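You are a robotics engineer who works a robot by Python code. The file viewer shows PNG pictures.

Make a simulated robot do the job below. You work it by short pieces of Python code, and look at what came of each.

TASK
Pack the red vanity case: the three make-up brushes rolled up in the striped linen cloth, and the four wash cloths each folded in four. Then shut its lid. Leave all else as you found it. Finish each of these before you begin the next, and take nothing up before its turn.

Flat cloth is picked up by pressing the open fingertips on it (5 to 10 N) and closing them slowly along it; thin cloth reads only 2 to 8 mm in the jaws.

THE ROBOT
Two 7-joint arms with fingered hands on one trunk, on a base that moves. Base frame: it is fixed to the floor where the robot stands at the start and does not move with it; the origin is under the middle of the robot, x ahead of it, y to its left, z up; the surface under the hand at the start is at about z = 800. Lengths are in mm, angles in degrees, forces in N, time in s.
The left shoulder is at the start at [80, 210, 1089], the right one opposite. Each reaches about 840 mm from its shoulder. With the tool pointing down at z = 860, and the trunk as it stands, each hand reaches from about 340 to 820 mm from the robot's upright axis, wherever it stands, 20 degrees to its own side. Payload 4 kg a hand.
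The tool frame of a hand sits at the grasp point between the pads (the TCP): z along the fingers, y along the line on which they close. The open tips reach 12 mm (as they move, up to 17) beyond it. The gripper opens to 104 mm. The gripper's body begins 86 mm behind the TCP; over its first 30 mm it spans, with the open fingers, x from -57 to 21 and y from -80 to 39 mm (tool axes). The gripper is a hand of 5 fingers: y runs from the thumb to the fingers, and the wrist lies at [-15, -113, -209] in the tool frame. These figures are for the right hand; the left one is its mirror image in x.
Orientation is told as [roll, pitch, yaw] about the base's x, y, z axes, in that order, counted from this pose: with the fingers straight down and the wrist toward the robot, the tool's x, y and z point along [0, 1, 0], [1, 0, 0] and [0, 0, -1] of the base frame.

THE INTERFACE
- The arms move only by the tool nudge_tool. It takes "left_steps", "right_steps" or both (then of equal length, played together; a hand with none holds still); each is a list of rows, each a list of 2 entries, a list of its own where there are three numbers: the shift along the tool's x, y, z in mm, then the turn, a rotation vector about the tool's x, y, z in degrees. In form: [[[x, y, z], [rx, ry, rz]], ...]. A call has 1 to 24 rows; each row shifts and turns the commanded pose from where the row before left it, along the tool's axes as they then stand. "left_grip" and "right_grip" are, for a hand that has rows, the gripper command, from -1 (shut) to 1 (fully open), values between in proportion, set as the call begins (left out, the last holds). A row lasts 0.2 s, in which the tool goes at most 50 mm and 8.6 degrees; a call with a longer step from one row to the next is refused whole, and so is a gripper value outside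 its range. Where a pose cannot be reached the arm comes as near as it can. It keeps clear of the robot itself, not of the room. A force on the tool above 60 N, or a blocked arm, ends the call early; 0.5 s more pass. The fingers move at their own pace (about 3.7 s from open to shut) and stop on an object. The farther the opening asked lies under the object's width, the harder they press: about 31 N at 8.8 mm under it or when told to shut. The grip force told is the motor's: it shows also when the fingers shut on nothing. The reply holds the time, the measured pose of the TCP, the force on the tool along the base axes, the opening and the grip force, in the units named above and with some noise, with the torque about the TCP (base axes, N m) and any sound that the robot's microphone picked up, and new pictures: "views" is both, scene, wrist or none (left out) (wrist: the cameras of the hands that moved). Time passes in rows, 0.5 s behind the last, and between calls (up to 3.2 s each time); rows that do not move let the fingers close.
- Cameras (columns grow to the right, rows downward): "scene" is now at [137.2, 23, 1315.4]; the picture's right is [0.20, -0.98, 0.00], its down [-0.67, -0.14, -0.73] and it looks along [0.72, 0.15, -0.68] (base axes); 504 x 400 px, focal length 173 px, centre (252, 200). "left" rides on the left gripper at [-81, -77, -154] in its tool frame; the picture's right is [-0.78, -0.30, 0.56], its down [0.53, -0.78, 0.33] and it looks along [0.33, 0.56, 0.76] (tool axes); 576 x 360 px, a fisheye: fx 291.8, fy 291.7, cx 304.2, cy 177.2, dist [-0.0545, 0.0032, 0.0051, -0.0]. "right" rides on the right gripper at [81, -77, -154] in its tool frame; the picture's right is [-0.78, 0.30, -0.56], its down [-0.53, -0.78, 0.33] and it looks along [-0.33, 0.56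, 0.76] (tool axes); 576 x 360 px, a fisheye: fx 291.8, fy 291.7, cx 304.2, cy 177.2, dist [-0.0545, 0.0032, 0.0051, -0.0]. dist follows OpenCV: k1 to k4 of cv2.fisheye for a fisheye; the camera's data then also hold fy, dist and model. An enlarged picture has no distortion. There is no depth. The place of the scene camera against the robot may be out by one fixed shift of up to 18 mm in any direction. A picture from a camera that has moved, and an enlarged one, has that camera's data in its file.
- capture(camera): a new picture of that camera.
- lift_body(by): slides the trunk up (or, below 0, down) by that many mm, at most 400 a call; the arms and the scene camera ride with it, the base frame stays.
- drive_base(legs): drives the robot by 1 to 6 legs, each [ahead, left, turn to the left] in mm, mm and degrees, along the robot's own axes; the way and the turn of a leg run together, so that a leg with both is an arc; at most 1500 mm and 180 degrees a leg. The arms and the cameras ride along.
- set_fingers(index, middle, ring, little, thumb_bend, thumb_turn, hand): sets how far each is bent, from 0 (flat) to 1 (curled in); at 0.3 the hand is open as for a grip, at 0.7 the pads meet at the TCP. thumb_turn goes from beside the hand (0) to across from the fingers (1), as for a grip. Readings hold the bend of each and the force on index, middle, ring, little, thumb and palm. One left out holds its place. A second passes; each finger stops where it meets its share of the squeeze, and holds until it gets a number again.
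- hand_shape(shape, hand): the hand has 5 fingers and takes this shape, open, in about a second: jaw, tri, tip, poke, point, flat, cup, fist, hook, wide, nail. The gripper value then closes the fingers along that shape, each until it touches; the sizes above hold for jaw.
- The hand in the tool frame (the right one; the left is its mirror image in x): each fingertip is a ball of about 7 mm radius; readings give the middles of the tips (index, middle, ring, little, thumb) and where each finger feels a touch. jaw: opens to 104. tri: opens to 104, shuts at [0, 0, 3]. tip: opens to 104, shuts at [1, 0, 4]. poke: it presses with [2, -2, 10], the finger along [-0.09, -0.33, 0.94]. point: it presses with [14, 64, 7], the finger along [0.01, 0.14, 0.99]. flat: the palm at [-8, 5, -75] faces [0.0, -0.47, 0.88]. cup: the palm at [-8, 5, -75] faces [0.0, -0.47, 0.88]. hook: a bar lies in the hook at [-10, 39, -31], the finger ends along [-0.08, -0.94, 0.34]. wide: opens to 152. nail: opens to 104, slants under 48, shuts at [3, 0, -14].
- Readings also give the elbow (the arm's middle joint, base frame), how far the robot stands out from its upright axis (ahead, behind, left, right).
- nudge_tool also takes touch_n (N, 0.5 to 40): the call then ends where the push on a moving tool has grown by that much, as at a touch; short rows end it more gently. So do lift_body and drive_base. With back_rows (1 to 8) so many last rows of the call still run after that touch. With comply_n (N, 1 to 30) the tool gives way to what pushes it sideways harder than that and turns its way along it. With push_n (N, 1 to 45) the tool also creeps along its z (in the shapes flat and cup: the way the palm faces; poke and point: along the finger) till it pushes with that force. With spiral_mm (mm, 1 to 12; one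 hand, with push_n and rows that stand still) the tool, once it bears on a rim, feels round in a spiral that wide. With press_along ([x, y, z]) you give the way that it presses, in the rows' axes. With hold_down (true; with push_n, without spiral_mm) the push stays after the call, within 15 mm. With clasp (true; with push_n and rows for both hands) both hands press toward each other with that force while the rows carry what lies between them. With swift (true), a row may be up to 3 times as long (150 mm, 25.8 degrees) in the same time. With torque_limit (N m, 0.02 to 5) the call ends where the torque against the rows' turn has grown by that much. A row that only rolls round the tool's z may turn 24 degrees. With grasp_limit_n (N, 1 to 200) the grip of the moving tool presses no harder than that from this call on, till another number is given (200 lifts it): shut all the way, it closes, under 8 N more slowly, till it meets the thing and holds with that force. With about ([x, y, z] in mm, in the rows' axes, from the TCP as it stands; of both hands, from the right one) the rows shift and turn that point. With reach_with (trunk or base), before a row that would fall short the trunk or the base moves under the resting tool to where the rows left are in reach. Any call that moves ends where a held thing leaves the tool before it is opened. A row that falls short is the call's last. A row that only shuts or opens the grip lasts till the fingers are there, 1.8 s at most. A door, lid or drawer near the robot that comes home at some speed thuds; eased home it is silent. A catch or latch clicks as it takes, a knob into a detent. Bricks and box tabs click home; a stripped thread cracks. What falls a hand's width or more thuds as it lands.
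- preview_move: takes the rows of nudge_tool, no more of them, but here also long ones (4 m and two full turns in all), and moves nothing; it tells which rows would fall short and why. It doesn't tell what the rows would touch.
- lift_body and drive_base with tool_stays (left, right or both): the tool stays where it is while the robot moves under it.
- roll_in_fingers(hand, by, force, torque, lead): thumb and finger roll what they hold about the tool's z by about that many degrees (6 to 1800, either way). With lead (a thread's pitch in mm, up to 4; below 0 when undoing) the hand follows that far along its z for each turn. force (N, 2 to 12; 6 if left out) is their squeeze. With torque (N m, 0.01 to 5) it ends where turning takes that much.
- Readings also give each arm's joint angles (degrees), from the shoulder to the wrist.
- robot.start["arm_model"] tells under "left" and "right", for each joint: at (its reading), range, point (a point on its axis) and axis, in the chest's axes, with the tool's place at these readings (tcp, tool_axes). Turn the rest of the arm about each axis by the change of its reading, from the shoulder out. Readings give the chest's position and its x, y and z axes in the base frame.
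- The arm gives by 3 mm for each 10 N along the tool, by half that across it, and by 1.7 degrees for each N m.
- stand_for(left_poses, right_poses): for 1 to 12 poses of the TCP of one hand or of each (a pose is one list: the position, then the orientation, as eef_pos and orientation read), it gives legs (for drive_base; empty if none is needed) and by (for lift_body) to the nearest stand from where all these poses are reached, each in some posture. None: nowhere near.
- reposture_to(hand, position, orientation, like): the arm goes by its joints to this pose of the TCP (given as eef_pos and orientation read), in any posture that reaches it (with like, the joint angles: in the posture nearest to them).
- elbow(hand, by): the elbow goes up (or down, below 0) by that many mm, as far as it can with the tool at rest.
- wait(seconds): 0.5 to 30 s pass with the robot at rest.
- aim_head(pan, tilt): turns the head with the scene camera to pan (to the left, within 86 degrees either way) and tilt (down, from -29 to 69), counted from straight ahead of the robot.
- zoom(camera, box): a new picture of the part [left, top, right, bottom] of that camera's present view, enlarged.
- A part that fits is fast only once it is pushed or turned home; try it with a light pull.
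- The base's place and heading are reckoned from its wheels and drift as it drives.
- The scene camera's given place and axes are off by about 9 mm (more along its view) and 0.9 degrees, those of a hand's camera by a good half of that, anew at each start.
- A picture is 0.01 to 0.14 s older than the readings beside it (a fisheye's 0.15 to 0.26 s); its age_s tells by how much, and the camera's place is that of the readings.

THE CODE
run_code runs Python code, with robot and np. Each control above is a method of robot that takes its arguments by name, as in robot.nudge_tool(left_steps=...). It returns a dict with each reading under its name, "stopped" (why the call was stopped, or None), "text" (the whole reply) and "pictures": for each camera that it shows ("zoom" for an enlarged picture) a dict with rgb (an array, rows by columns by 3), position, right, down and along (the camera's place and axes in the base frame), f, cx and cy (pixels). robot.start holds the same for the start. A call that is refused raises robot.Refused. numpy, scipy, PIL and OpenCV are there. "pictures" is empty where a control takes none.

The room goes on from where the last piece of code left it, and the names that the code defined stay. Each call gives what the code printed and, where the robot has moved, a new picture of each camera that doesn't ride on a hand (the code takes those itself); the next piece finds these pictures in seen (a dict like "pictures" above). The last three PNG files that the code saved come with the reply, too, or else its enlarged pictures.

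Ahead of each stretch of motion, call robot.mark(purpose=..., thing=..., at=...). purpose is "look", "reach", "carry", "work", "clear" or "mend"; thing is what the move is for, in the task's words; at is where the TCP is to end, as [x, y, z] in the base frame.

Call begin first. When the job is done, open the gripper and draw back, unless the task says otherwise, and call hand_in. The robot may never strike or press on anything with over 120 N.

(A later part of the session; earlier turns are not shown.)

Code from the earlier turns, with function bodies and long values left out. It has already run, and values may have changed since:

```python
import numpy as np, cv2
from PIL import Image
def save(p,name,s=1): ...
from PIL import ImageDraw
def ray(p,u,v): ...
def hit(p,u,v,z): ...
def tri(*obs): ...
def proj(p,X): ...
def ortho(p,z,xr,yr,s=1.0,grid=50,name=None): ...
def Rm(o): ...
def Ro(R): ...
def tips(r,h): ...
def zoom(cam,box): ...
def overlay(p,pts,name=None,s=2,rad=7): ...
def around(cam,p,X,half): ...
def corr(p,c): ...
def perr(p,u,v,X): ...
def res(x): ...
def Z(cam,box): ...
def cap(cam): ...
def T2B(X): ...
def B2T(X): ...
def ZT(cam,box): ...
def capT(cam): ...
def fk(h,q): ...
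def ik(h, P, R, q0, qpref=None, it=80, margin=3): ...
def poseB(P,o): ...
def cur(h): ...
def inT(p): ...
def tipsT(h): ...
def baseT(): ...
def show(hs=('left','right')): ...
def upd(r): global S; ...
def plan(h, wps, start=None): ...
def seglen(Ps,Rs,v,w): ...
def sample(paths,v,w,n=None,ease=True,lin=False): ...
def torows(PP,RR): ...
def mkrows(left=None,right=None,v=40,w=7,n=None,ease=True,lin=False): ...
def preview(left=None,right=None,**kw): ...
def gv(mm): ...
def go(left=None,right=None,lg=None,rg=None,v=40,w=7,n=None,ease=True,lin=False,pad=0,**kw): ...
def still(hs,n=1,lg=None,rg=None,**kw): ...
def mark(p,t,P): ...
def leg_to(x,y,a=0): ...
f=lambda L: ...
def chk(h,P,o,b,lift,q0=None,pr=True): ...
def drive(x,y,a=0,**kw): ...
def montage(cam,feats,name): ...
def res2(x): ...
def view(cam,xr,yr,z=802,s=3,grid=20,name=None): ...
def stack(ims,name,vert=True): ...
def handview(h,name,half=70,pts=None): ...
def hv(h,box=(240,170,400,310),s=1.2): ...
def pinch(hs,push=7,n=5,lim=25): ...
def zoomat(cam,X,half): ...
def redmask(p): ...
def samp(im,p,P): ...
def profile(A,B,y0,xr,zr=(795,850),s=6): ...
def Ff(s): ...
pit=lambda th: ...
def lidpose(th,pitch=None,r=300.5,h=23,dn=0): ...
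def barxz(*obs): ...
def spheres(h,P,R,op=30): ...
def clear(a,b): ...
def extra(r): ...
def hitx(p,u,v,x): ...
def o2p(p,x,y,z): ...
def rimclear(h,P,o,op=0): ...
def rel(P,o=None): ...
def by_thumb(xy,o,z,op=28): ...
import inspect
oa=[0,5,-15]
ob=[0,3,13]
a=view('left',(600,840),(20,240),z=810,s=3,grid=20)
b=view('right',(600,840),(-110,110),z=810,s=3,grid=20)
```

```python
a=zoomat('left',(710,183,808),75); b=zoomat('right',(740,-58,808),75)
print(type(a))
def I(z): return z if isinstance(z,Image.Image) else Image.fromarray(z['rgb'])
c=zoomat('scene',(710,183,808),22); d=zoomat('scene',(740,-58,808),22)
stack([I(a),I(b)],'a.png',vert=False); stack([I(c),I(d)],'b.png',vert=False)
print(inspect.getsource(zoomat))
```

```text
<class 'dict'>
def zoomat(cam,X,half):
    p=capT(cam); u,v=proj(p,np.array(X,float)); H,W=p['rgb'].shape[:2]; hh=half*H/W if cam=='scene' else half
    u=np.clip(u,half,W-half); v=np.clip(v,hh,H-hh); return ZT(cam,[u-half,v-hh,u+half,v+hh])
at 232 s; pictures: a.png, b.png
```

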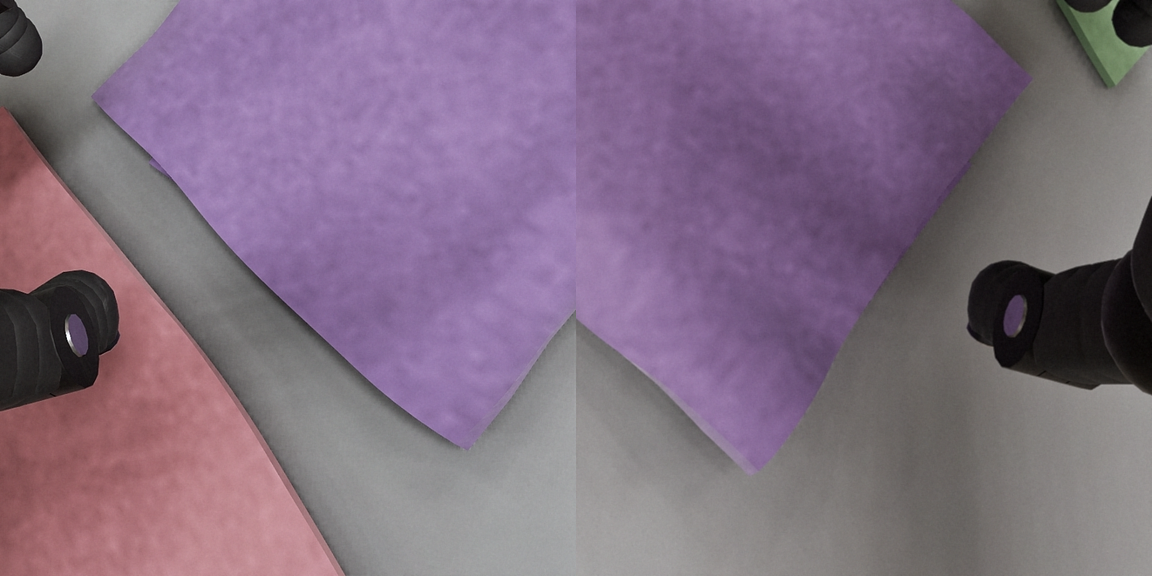

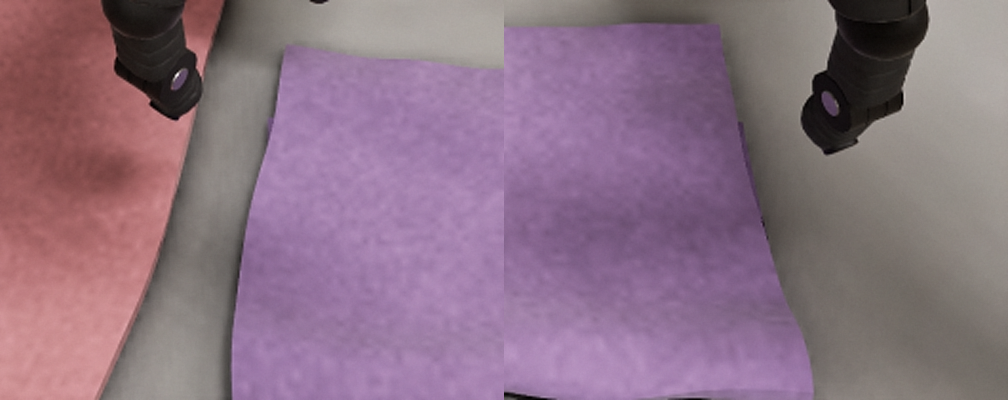

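```python
print(tri((a,93,97),(c,287,46)), tri((a,151,164),(c,273,119)))
print(tri((b,1031-576,79),(d,720-504,25)))
print('lower L',hit(c,273,119,805),'lower R',hit(d,741-504,122,805), hit(b,972-576,160,805))
pl=capT('left'); pr=capT('right'); 
e=ZT('left',[380,240,480,340]); f=ZT('right',[165,250,265,350]); g=ZT('right',[20,60,120,160]); h_=ZT('left',[500,30,576,106])
stack([stack([I(e),I(g)],'x.png',vert=False),stack([I(f),I(h_)],'y.png',vert=False)],'a.png')
s_=ZT('scene',[232,228,320,280]); I(s_).resize((1008,int(1008*s_['rgb'].shape[0]/s_['rgb'].shape[1])),Image.LANCZOS).save('b.png')
```

```text
(array([784.1, 193.4, 795.7]), [0.4, 0.4]) (array([746.9, 189.5, 805.2]), [0.4, 0.4])
(array([804.8, -46.7, 815.9]), [0.4, 0.4])
lower L [746.9 189.1 805. ] lower R [774.7 -54.6 805. ] [775.2 -55.6 805. ]
Traceback (most recent call last):
  File "code104", line 6, in <module>
    stack([stack([I(e),I(g)],'x.png',vert=False),stack([I(f),I(h_)],'y.png',vert=False)],'a.png')
    ~~~~~^^^^^^^^^^^^^^^^^^^^^^^^^^^^^^^^^^^^^^^^^^^^^^^^^^^^^^^^^^^^^^^^^^^^^^^^^^^^^^^^^^^^^^^^
  File "code18", line 10, in stack
    M=Image.new('RGB',(max(i.width for i in ims),sum(i.height for i in ims))); o=0
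                       ~~~^^^^^^^^^^^^^^^^^^^^^^
  File "code18", line 10, in <genexpr>
    M=Image.new('RGB',(max(i.width for i in ims),sum(i.height for i in ims))); o=0
                           ^^^^^^^
AttributeError: 'NoneType' object has no attribute 'width'
at 232 s; pictures: x.png, y.png
```

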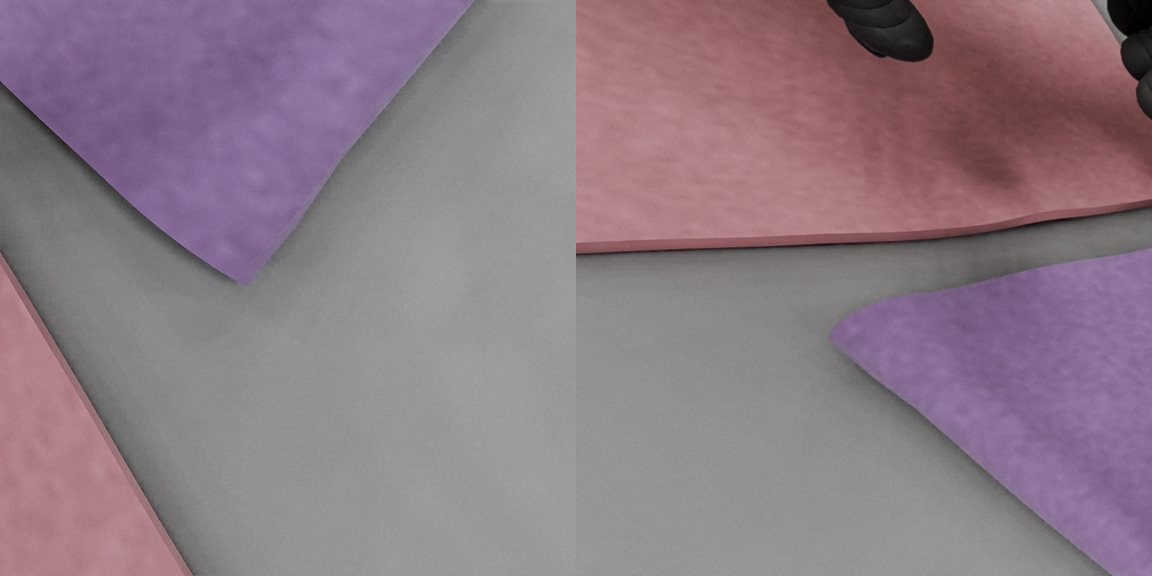

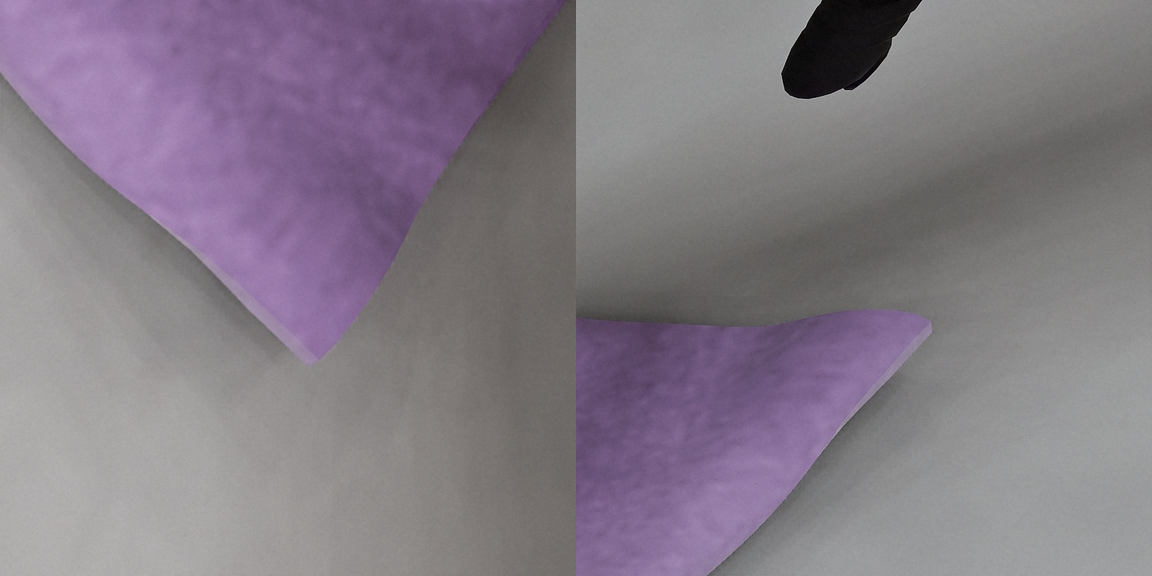

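```python
import cv2
def zoomfor(cam,xr,yr,z):
    p=capT(cam); C=np.array([[x,y,zz] for x in np.linspace(*xr,3) for y in np.linspace(*yr,3) for zz in z],float); uv=proj(p,C); H,W=p['rgb'].shape[:2]
    lo=np.clip(uv.min(0)-3,0,[W,H]); hi=np.clip(uv.max(0)+3,0,[W,H])
    if (hi-lo).min()>8 and (cam=='scene' or (hi-lo).max()<260): return ZT(cam,[*lo,*hi])
    return p
def hmap(ps,xr,yr,zs,s=1.0,win=9):
    best=[]
    for z in zs:
        G=[]
        for p in ps:
            g=np.asarray(ortho(p,z,xr,yr,s,0).convert('L'),np.float32); g=np.log(g+10)
            g=cv2.GaussianBlur(g,(0,0),0.9*s)-cv2.GaussianBlur(g,(0,0),3.5*s); g=g/np.sqrt(cv2.GaussianBlur(g*g,(0,0),4*s)+1e-6); G.append(g)
        c=0;k=0
        for i in range(len(G)):
            for j in range(i): c=c+cv2.GaussianBlur(G[i]*G[j],(0,0),win*s/2); k+=1
        best.append(c/k)
    B=np.array(best); return np.array(zs)[B.argmax(0)],B.max(0)
def showh(Hm,Cf,xr,yr,name,z0=800,z1=840,s=3,thr=0.3):
    v=np.clip((Hm-z0)/(z1-z0),0,1); col=cv2.applyColorMap((v*255).astype(np.uint8),cv2.COLORMAP_TURBO)[...,::-1].copy(); col[Cf<thr]=0
    im=Image.fromarray(col).resize((int((yr[1]-yr[0])*s),int((xr[1]-xr[0])*s)),Image.NEAREST); d=ImageDraw.Draw(im,'RGBA')
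    for x in range(int(np.ceil(xr[0]/20)*20),int(xr[1])+1,20): v=(xr[1]-x)*s; d.line([(0,v),(im.width,v)],fill=(255,255,255,60)); d.text((2,v+1),str(x),fill=(255,255,255,255))
    for y in range(int(np.ceil(yr[0]/20)*20),int(yr[1])+1,20): u=(yr[1]-y)*s; d.line([(u,0),(u,im.height)],fill=(255,255,255,60)); d.text((u+2,2),str(y),fill=(255,255,255,255))
    im.save(name); return im
xr,yr=(620,830),(-90,210)
ps=[zoomfor('left',xr,yr,(800,830)),zoomfor('right',xr,yr,(800,830))]
Hm,Cf=hmap(ps,xr,yr,np.arange(798,845,1.0))
showh(Hm,Cf,xr,yr,'a.png')
for y in (170,120,60,0,-40):
    print(y,[(x,int(Hm[xr[1]-x,yr[1]-y])) for x in range(640,810,10) if Cf[xr[1]-x,yr[1]-y]>0.3])
```

```text
170 [(640, 811), (660, 844), (670, 814), (710, 810), (750, 812), (760, 828), (770, 820), (780, 808), (790, 803), (800, 822)]
120 [(640, 798), (650, 798), (660, 817), (670, 816), (680, 811), (690, 811), (700, 809), (710, 839), (720, 810), (730, 813), (760, 840), (770, 842), (780, 823), (790, 807), (800, 839)]
60 [(640, 802), (650, 803), (660, 798), (670, 819), (680, 818), (690, 811), (700, 811), (710, 811), (720, 811), (730, 811), (740, 810), (750, 811), (760, 811), (770, 812), (780, 814), (790, 827), (800, 837)]
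0 [(650, 824), (660, 834), (670, 814), (680, 815), (690, 814), (710, 810), (720, 811), (730, 812), (740, 811), (750, 811), (760, 811), (770, 810), (780, 811), (790, 810), (800, 816)]
-40 [(650, 832), (670, 798), (680, 820), (690, 820), (700, 828), (710, 811), (720, 812), (730, 811), (740, 814), (750, 811), (760, 813), (770, 812), (780, 811)]
at 232 s; pictures: a.png
```

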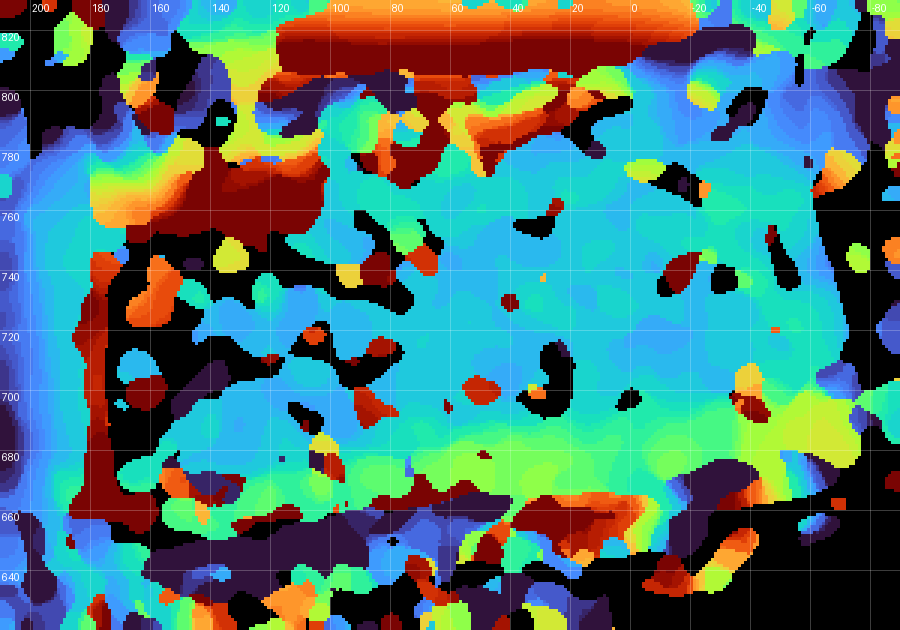

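```python
def ax(a): a=np.radians(a); return np.array([np.cos(a),np.sin(a)]),np.array([-np.sin(a),np.cos(a)])
u,v=ax(7)
oa=[0,1,-9]; ob=[0,1,22]
tl=np.array([779,192])-48*u-15*v; tr=np.array([808,-47])-48*u+15*v
PL=by_thumb(tl,oa,823,op=30); PR=by_thumb(tr,ob,823,op=30); print(PL,PR)
print(clear(spheres('left',PL,Rm(oa),30),spheres('right',PR,Rm(ob),30)))
mark('mend','purple wash cloth',PL)
r=go(left=[(PL+[-3,2,25],oa),(PL,oa)],right=[(PR+[-3,-2,25],ob),(PR,ob)],lg=30,rg=30,v=20,n=7)
show(); print(tipsT('left').round(1)); print(tipsT('right').round(1))
stack([hv('left',(220,150,420,330),0.9),hv('right',(220,150,420,330),0.9)],'a.png',vert=False)
im=view('scene',(600,860),(-130,260),z=808,s=2.4,grid=20,name='c.png')
```

```text
[755.5 167.7 823. ] [779.4 -29.5 823. ]
(30, [669.0, 99.0, 978.0], [680.0, 18.0, 978.0])
left [755.5 167.7 822.8] [ 0.   1.1 -9.1] open 29.2 gf 0.1 F [ 0.6 -2.7  1.8] ff [0.0, 0.1, 0.0, 0.0, 0.1, 0.0] q [35, 39, -64, 94, 20, -77, 28] el [435. 381. 921.]
right [779.5 -29.9 823.2] [-0.   0.6 22. ] open 30.4 gf 0.1 F [-1.  -1.2  2.3] ff [0.0, 0.0, 0.0, 0.1, 0.0, 0.0] q [34, 63, -87, 85, 44, -59, 33] el [ 501. -326. 1021.]
t 234.3 base [213.   50.8  -0.6] chest z 1159.1 stopped None
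[[776.4 158.5 818.3]
 [779.6 175.5 819.1]
 [782.3 190.3 822.8]
 [786.2 206.  833.7]
 [732.2 171.3 819.2]]
[[797.3 -15.9 818.7]
 [803.9 -32.2 819.2]
 [811.2 -47.1 823.7]
 [819.  -60.6 835.3]
 [758.5 -37.8 820.2]]
at 234 s; pictures: scene, a.png, c.png
```

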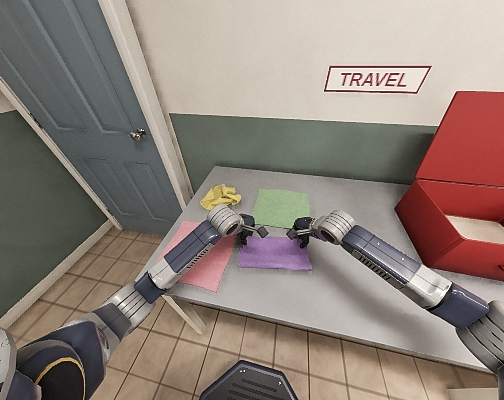

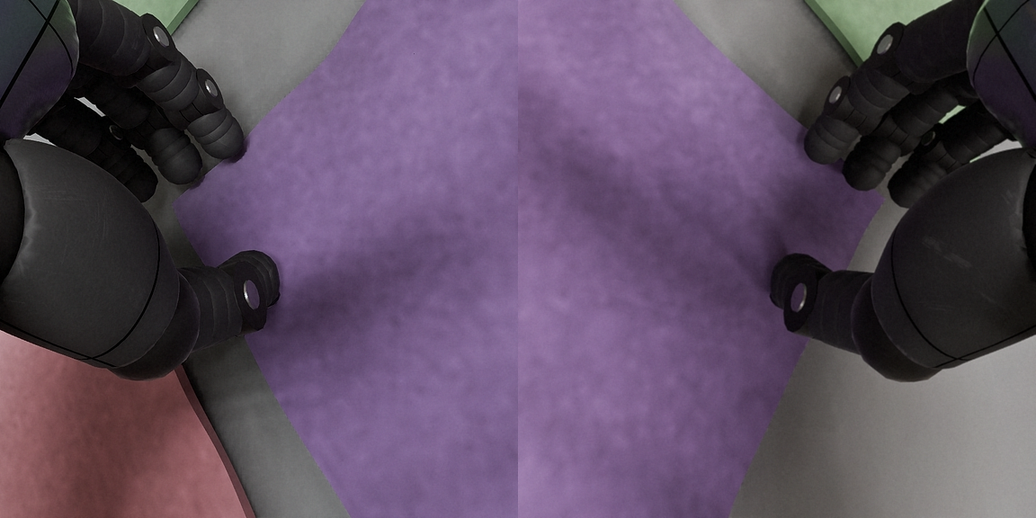

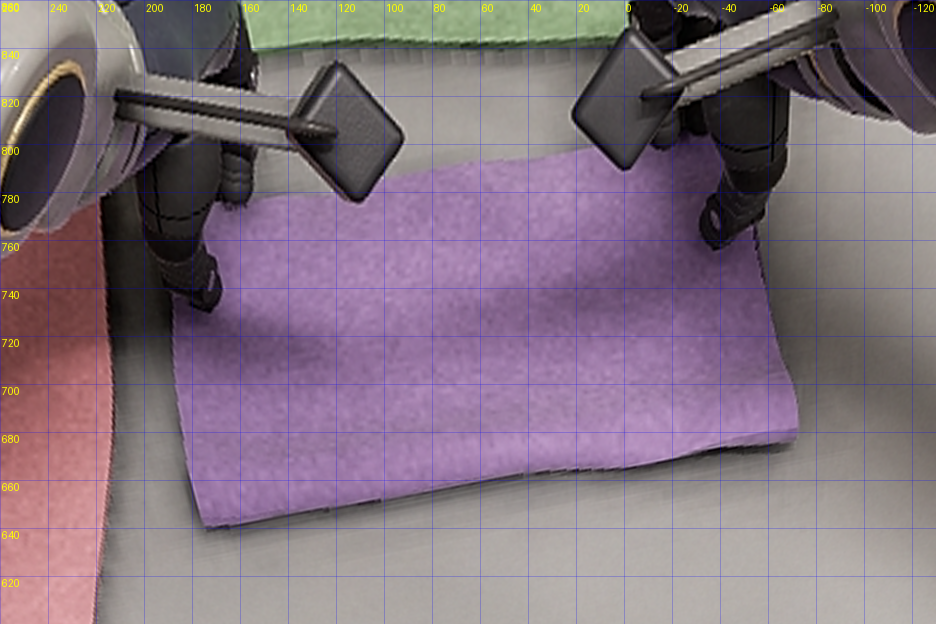

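```python
r=go(left=[(PL+[-7,-1,-2],[0,2,-9])],right=[(PR+[-2,0,-2],[0,2,22])],n=2)
pinch(['left','right'],n=6)
print(tipsT('left').round(1)); print(tipsT('right').round(1))
stack([hv('left',(220,150,420,330),0.9),hv('right',(220,150,420,330),0.9)],'a.png',vert=False)
im=view('scene',(600,860),(-130,260),z=808,s=2.4,grid=20,name='c.png')
```

```text
left [748.5 165.3 817.6] [-0.2  1.4 -9.3] open 0.0 gf 25.3 F [-0.1 -2.   8. ] ff [0.1, 0.1, 0.1, 0.0, 0.1, 0.0] q [36, 38, -65, 95, 20, -77, 27] el [430. 378. 917.]
right [777.  -28.7 816.4] [ 0.1  2.1 22. ] open 0.0 gf 24.8 F [1.5 1.  6.5] ff [0.0, 0.0, 0.0, 0.1, 0.0, 0.0] q [33, 62, -86, 84, 44, -60, 32] el [ 503. -321. 1020.]
t 238.8 base [213.   50.8  -0.6] chest z 1159.1 stopped None
[[750.5 159.2 813.9]
 [754.  176.4 812.4]
 [752.4 192.6 818.3]
 [757.  208.1 828.5]
 [735.9 166.1 815.7]]
[[778.9 -20.6 811.2]
 [784.4 -34.7 810.9]
 [787.9 -54.1 815. ]
 [794.9 -67.7 828.5]
 [766.6 -32.3 814.8]]
at 239 s; pictures: scene, a.png, c.png
```

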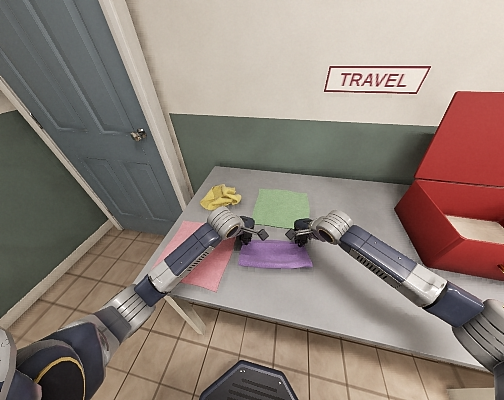

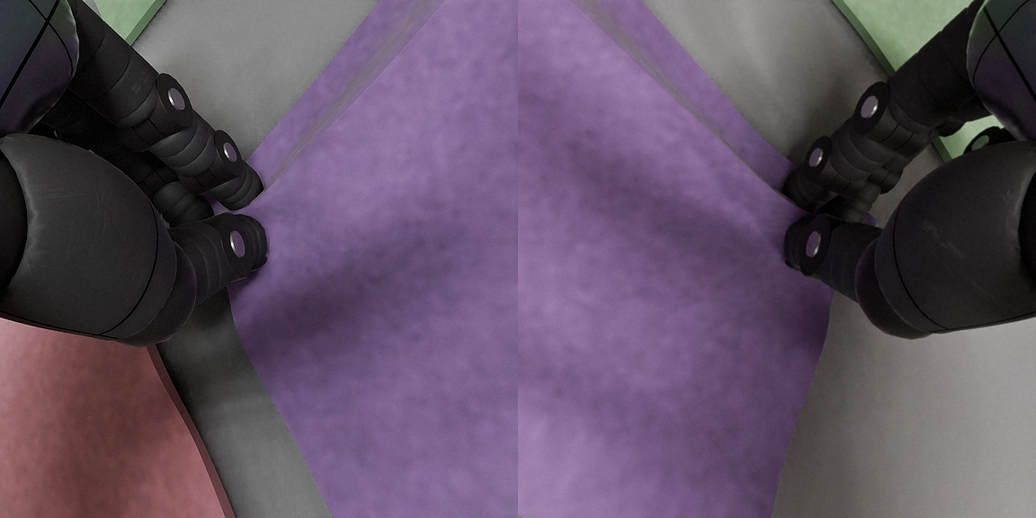

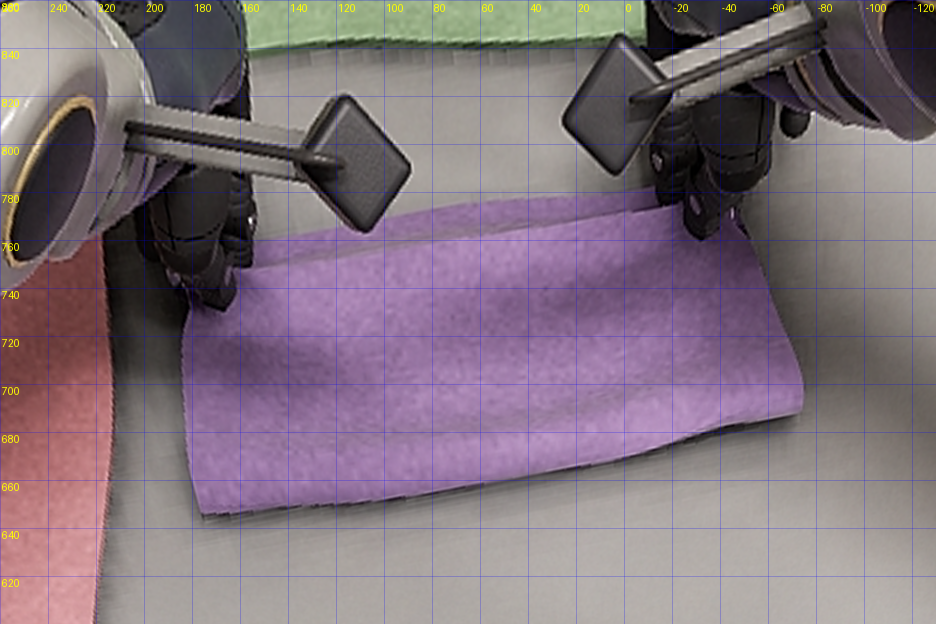

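```python
oa=[0,-2,-9]; ob=[0,-2,22]
r=go(left=[((738,164,845),oa),((705,160,882),oa),((675,157,893),oa)],right=[((767,-30,845),ob),((733,-34,882),ob),((703,-38,893),ob)],v=20,n=7)
show()
stack([hv('left',(200,100,440,330),0.9),hv('right',(200,100,440,330),0.9)],'a.png',vert=False)
im=view('scene',(600,860),(-130,260),z=805,s=2.4,grid=20,name='c.png')
```

```text
left [675.6 157.3 889.8] [ 0.  -1.7 -8.7] open 0.0 gf 25.2 F [ 2.7 -3.1 -0.8] ff [0.0, 0.1, 0.1, 0.0, 0.1, 0.0] q [39, 36, -66, 117, 16, -94, 33] el [416. 381. 910.]
right [703.6 -38.2 889.8] [-0.1 -1.7 22. ] open 0.0 gf 24.8 F [0.7 0.9 0.3] ff [0.0, 0.1, 0.0, 0.0, 0.0, 0.0] q [44, 64, -86, 109, 42, -72, 41] el [ 472. -361. 1028.]
t 240.7 base [213.   50.8  -0.6] chest z 1158.4 stopped None
at 241 s; pictures: scene, a.png, c.png
```

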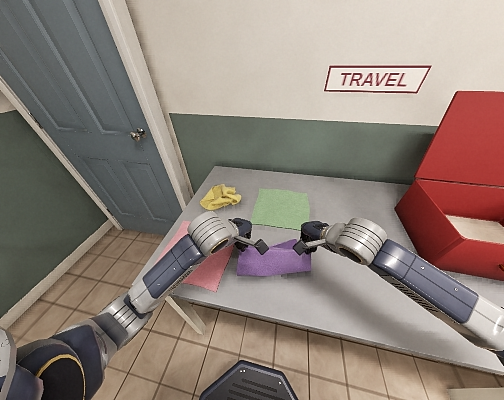

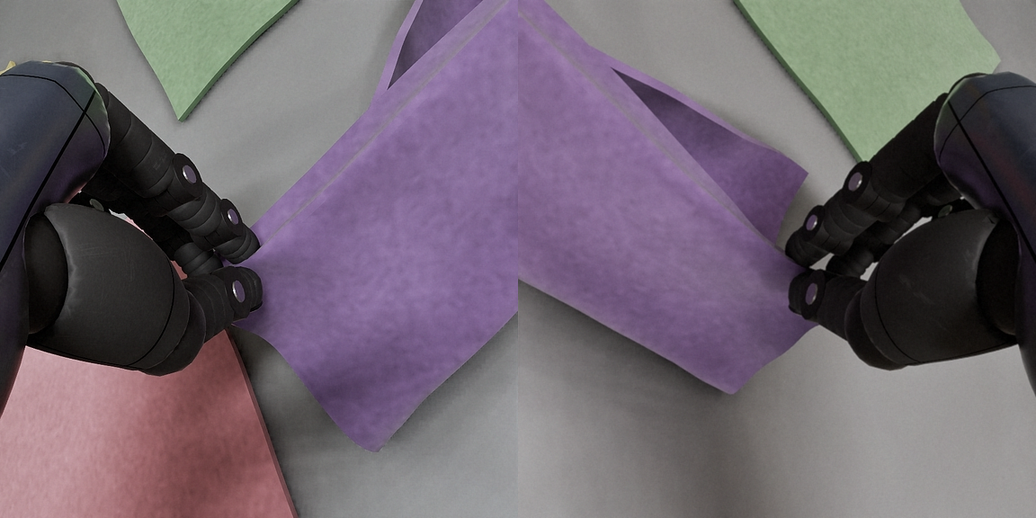

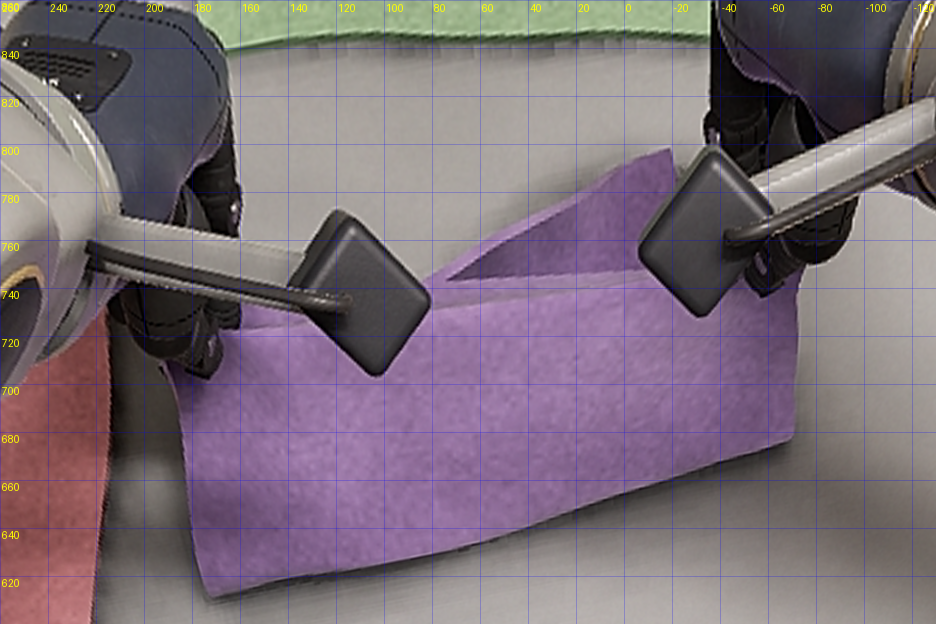

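```python
stack([Image.fromarray(capT('left')['rgb']).resize((1152,720),Image.LANCZOS),Image.fromarray(capT('right')['rgb']).resize((1152,720),Image.LANCZOS)],'a.png')
e=zoomat('right',(690,130,860),50); f=zoomat('left',(740,0,840),70)
stack([I(e),I(f)],'b.png',vert=False)
```

```text
at 241 s; pictures: a.png, b.png
```

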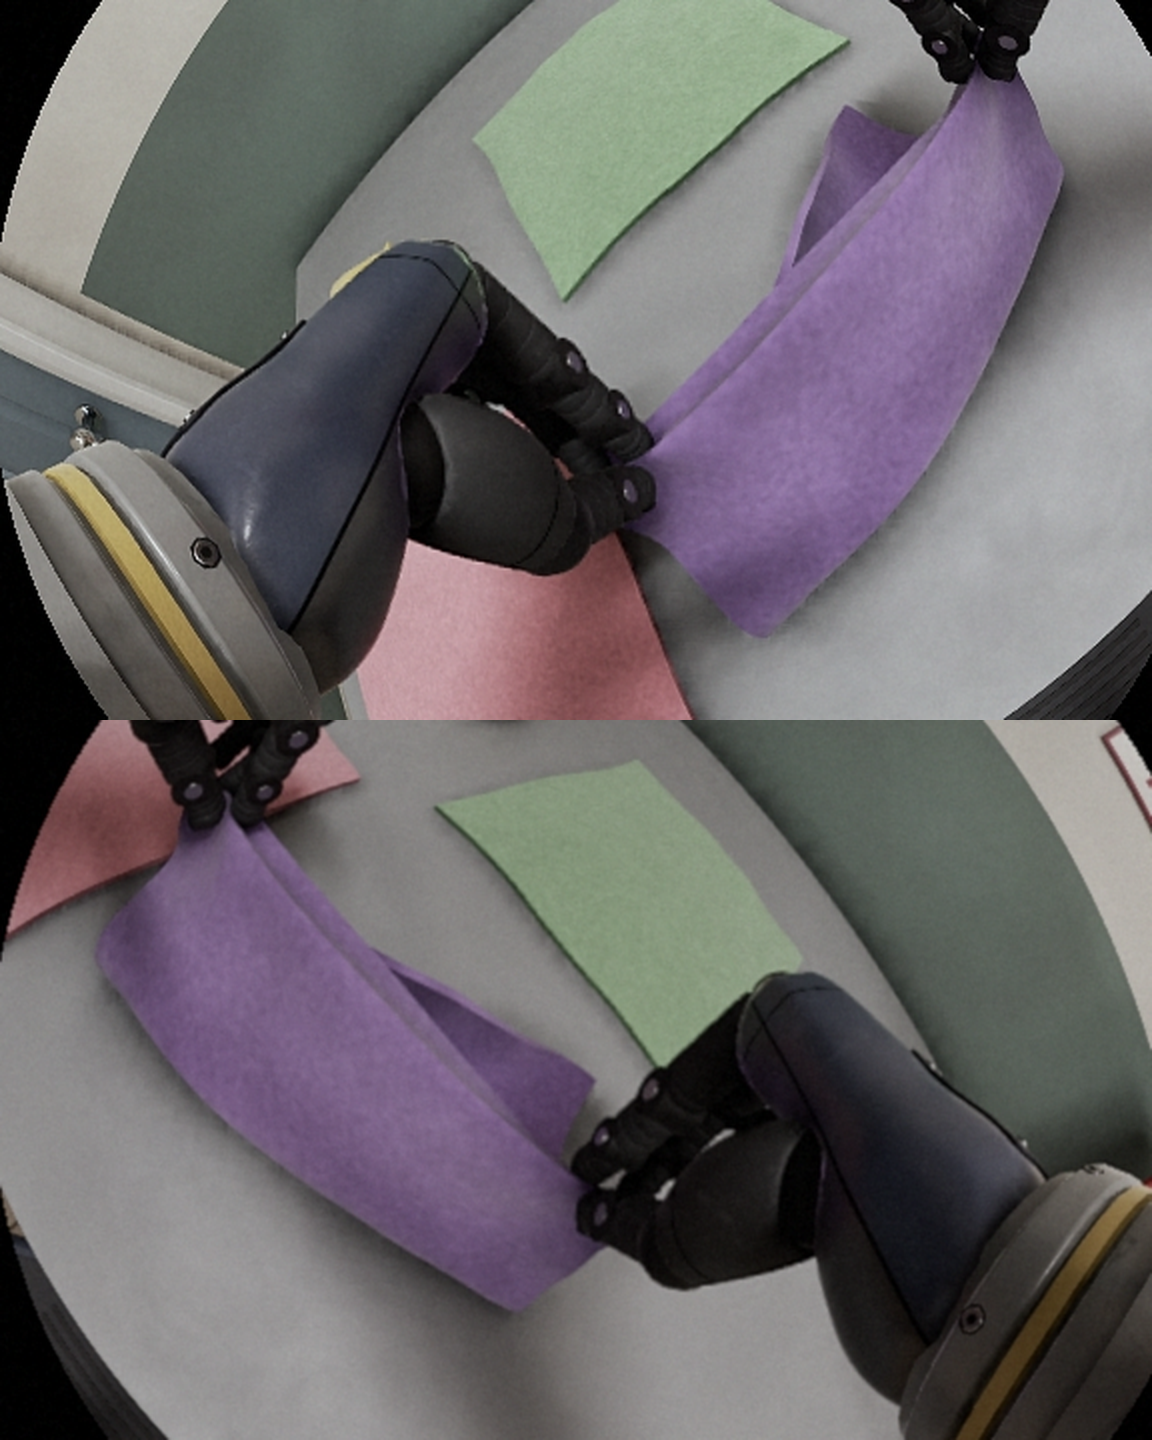

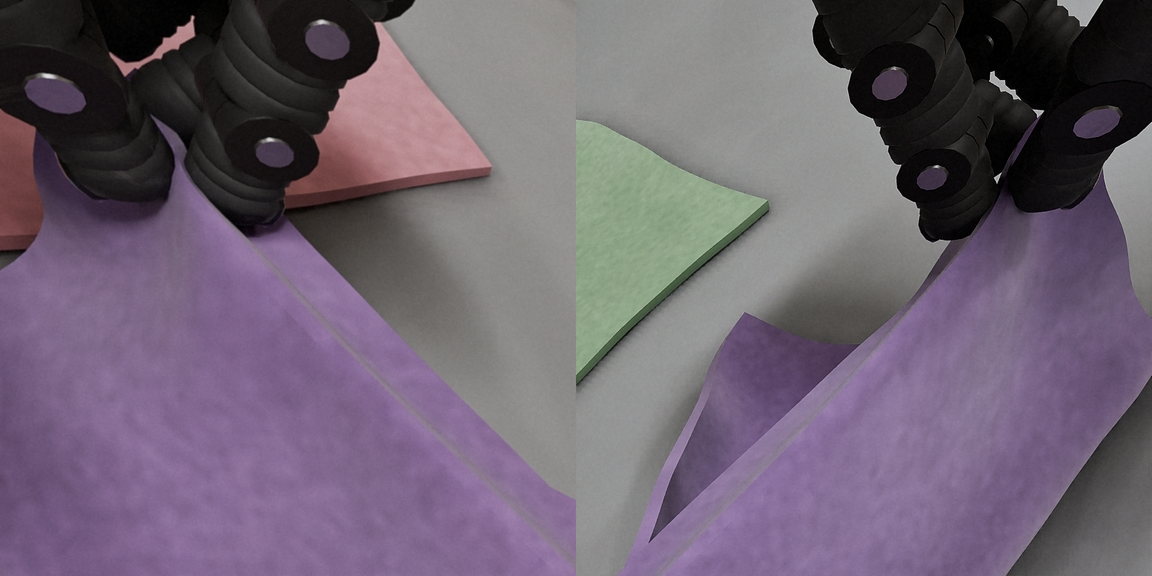

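```python
r=go(left=[((712,160,872),oa),((740,162,840),oa),((746,162,823),oa)],right=[((715,-35,878),ob),((728,-33,862),ob),((734,-32,850),ob)],v=20,n=7)
show()
stack([Image.fromarray(capT('left')['rgb']),Image.fromarray(capT('right')['rgb'])],'a.png',vert=False)
a=view('left',(600,840),(20,240),z=807,s=3,grid=20)
b=view('right',(600,840),(-110,110),z=807,s=3,grid=20)
stack([a,b],'b.png',vert=False)
im=view('scene',(600,860),(-130,260),z=805,s=2.4,grid=20,name='c.png')
```

```text
left [745.8 162.1 823.7] [ 0.2 -1.9 -9.3] open 0.0 gf 24.2 F [ 0.4 -1.1  2.3] ff [0.0, 0.0, 0.0, 0.0, 0.1, 0.0] q [37, 36, -66, 98, 16, -76, 28] el [419. 377. 911.]
right [734.4 -31.7 850.2] [-0.1 -2.1 22.1] open 0.0 gf 25.3 F [-0.  -0.2  0.6] ff [0.0, 0.1, 0.0, 0.0, 0.0, 0.0] q [41, 62, -88, 100, 38, -64, 39] el [ 478. -347. 1015.]
t 242.8 base [213.   50.8  -0.6] chest z 1159.1 stopped None
at 243 s; pictures: scene, a.png, b.png, c.png
```

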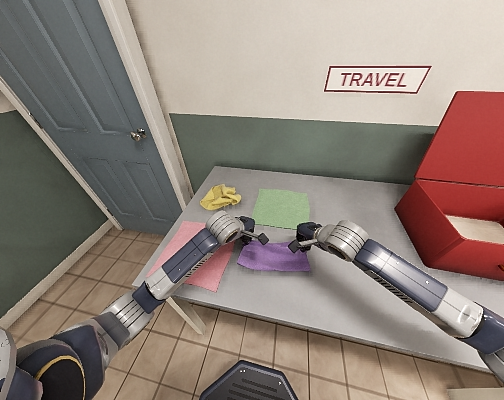

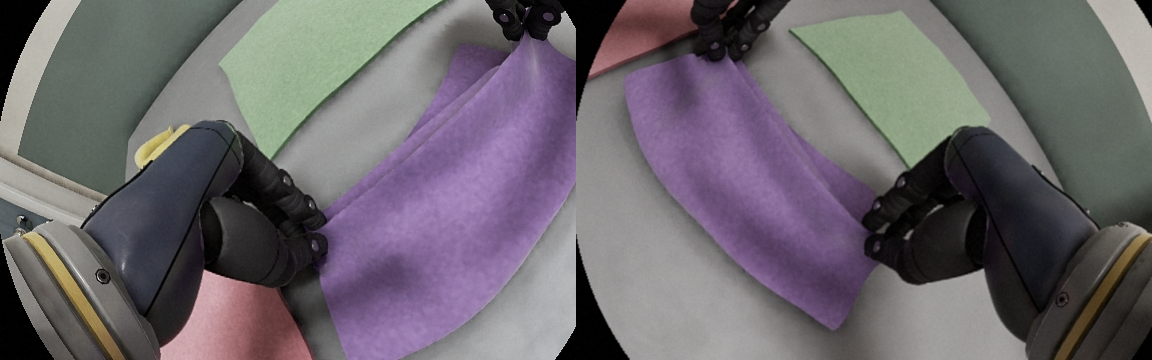

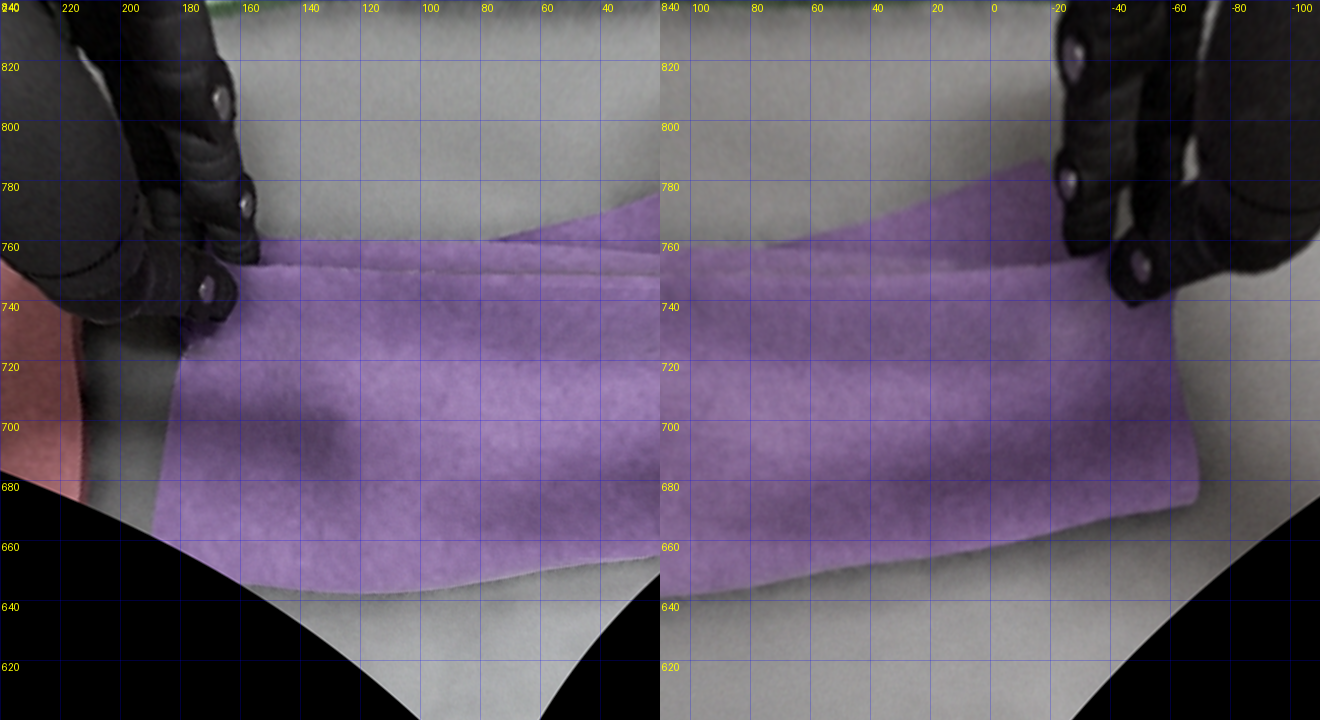

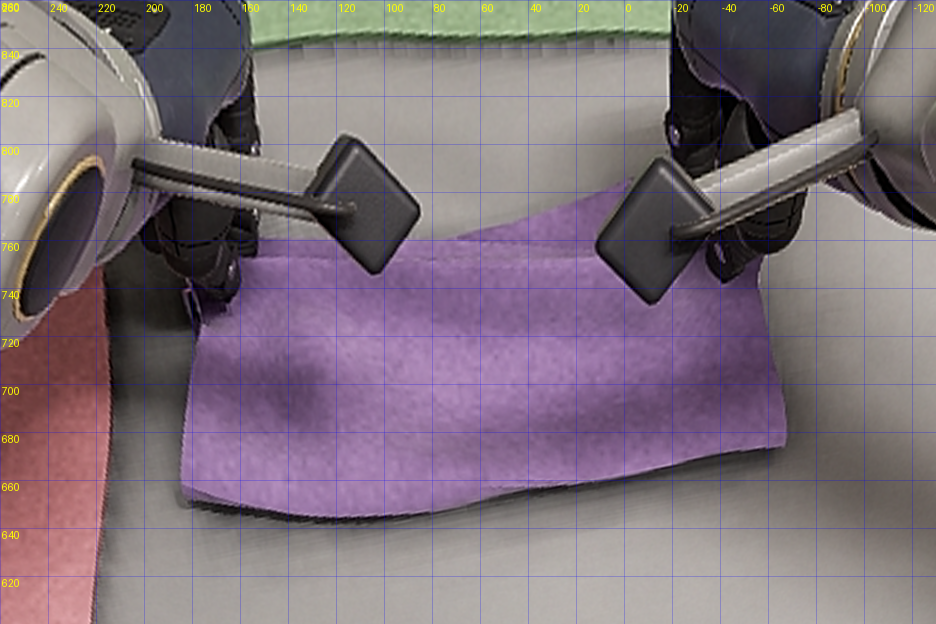

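```python
oa=[0,0,-35]
r=go(left=[((746,162,825),[0,-2,-9]),((748,162,836),[0,-1,-14]),((756,160,852),oa)],lg=30,v=6,n=8)
show()
stack([Image.fromarray(capT('left')['rgb']),Image.fromarray(capT('right')['rgb'])],'a.png',vert=False)
a=view('left',(600,840),(20,240),z=807,s=3,grid=20)
b=view('right',(600,840),(-110,240),z=807,s=3,grid=20)
stack([a,b],'b.png',vert=False)
im=view('scene',(600,860),(-130,260),z=805,s=2.4,grid=20,name='c.png')
```

```text
left [755.6 160.4 851.8] [  0.3  -0.1 -34.7] open 30.1 gf 0.2 F [ 0.3 -1.7 -1.8] ff [0.0, 0.0, 0.1, 0.1, 0.1, 0.0] q [38, 45, -63, 93, 43, -74, -1] el [447. 402. 941.]
right [734.2 -31.9 850.5] [-0.2 -2.2 22. ] open 0.0 gf 24.8 F [-0.4 -0.8  0.8] ff [0.0, 0.0, 0.1, 0.0, 0.0, 0.1] q [41, 62, -88, 100, 38, -64, 39] el [ 476. -348. 1015.]
t 245.1 base [213.   50.8  -0.6] chest z 1159.0 stopped None
at 245 s; pictures: scene, a.png, b.png, c.png
```

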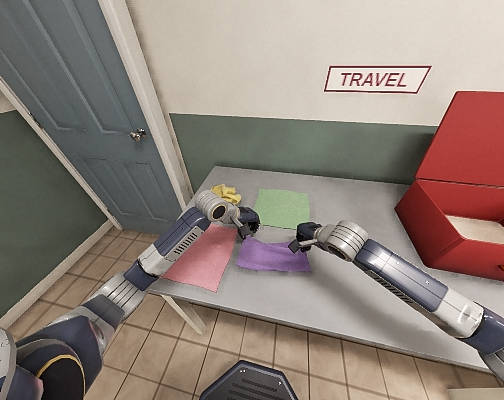

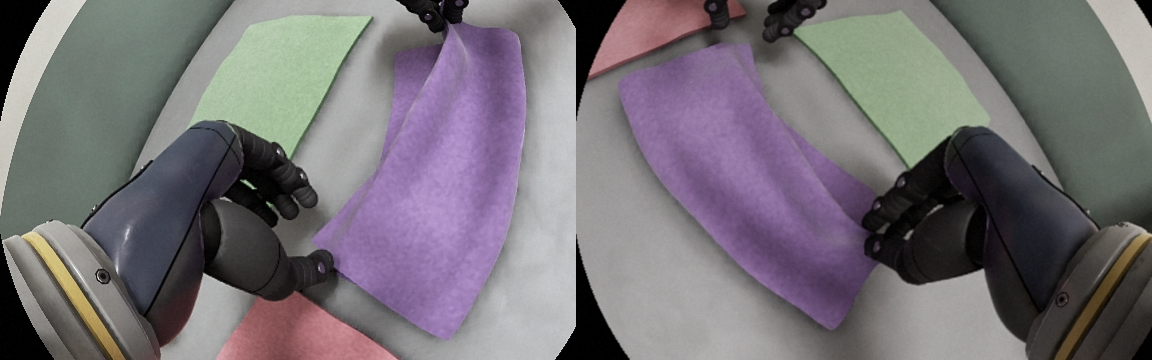

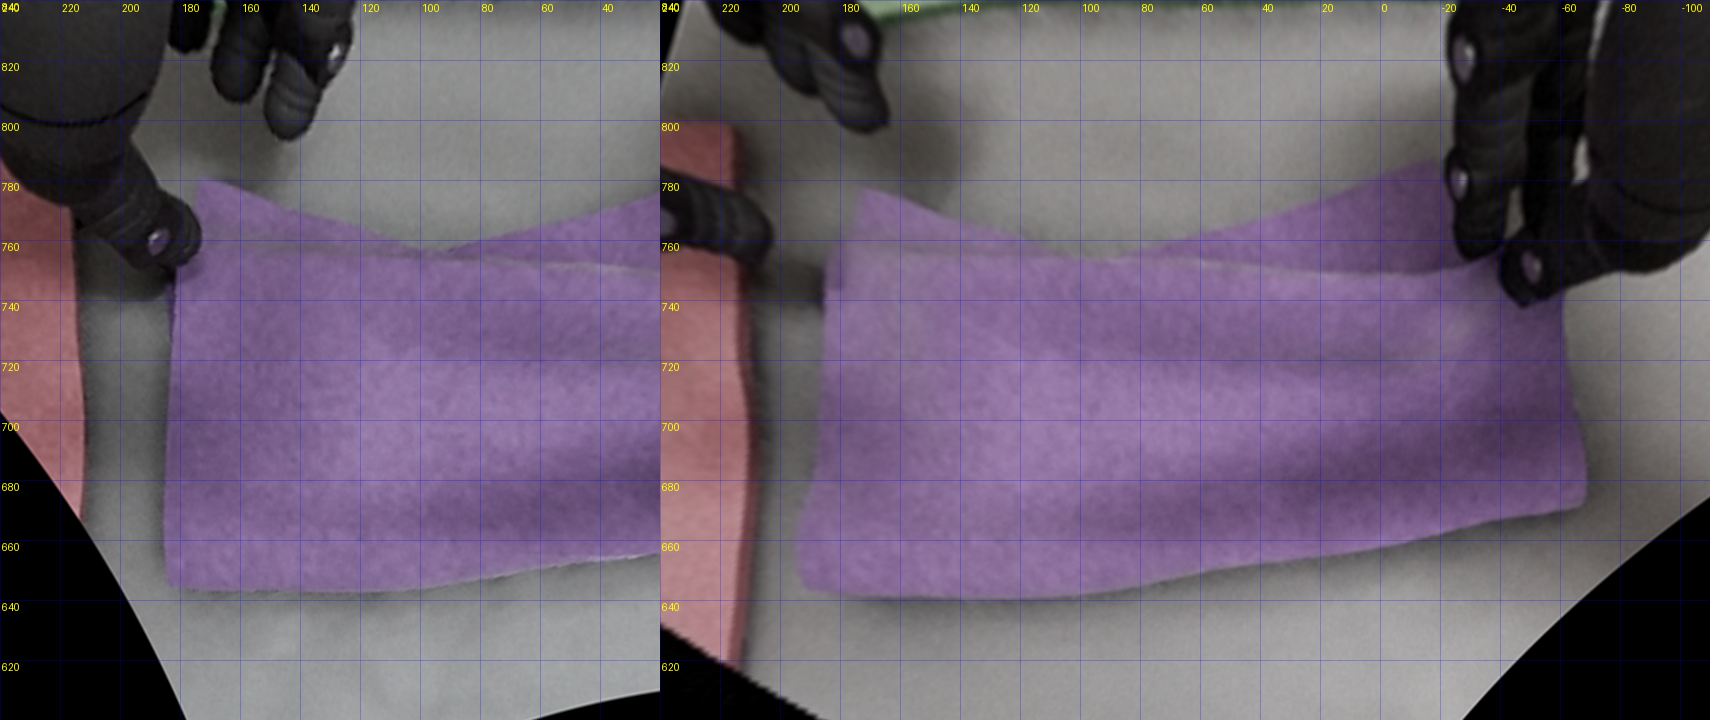

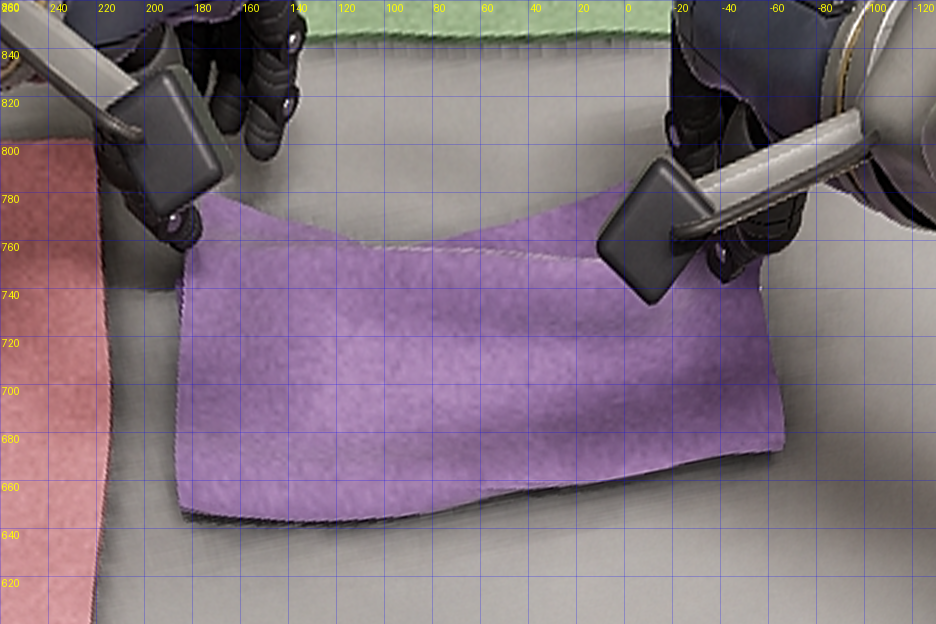

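```python
r=go(right=[((712,-36,885),ob),((700,-38,908),ob)],v=20,n=5)
show()
stack([Image.fromarray(capT('left')['rgb']).resize((1152,720),Image.LANCZOS),Image.fromarray(capT('right')['rgb']).resize((1152,720),Image.LANCZOS)],'a.png')
im=view('scene',(600,860),(-130,260),z=805,s=2.4,grid=20,name='c.png')
```

```text
left [755.4 160.4 851.6] [  0.3  -0.1 -34.6] open 30.1 gf 0.1 F [ 0.4 -1.7 -1.8] ff [0.1, 0.1, 0.1, 0.0, 0.0, 0.0] q [38, 45, -63, 93, 42, -74, -1] el [447. 402. 941.]
right [700.1 -37.8 908.2] [-0.1 -1.7 22. ] open 0.0 gf 25.4 F [ 2.  -1.5  0.2] ff [0.1, 0.0, 0.0, 0.0, 0.0, 0.1] q [43, 67, -84, 110, 44, -74, 42] el [ 477. -363. 1038.]
t 247.0 base [213.   50.8  -0.6] chest z 1159.5 stopped None
at 247 s; pictures: scene, a.png, c.png
```

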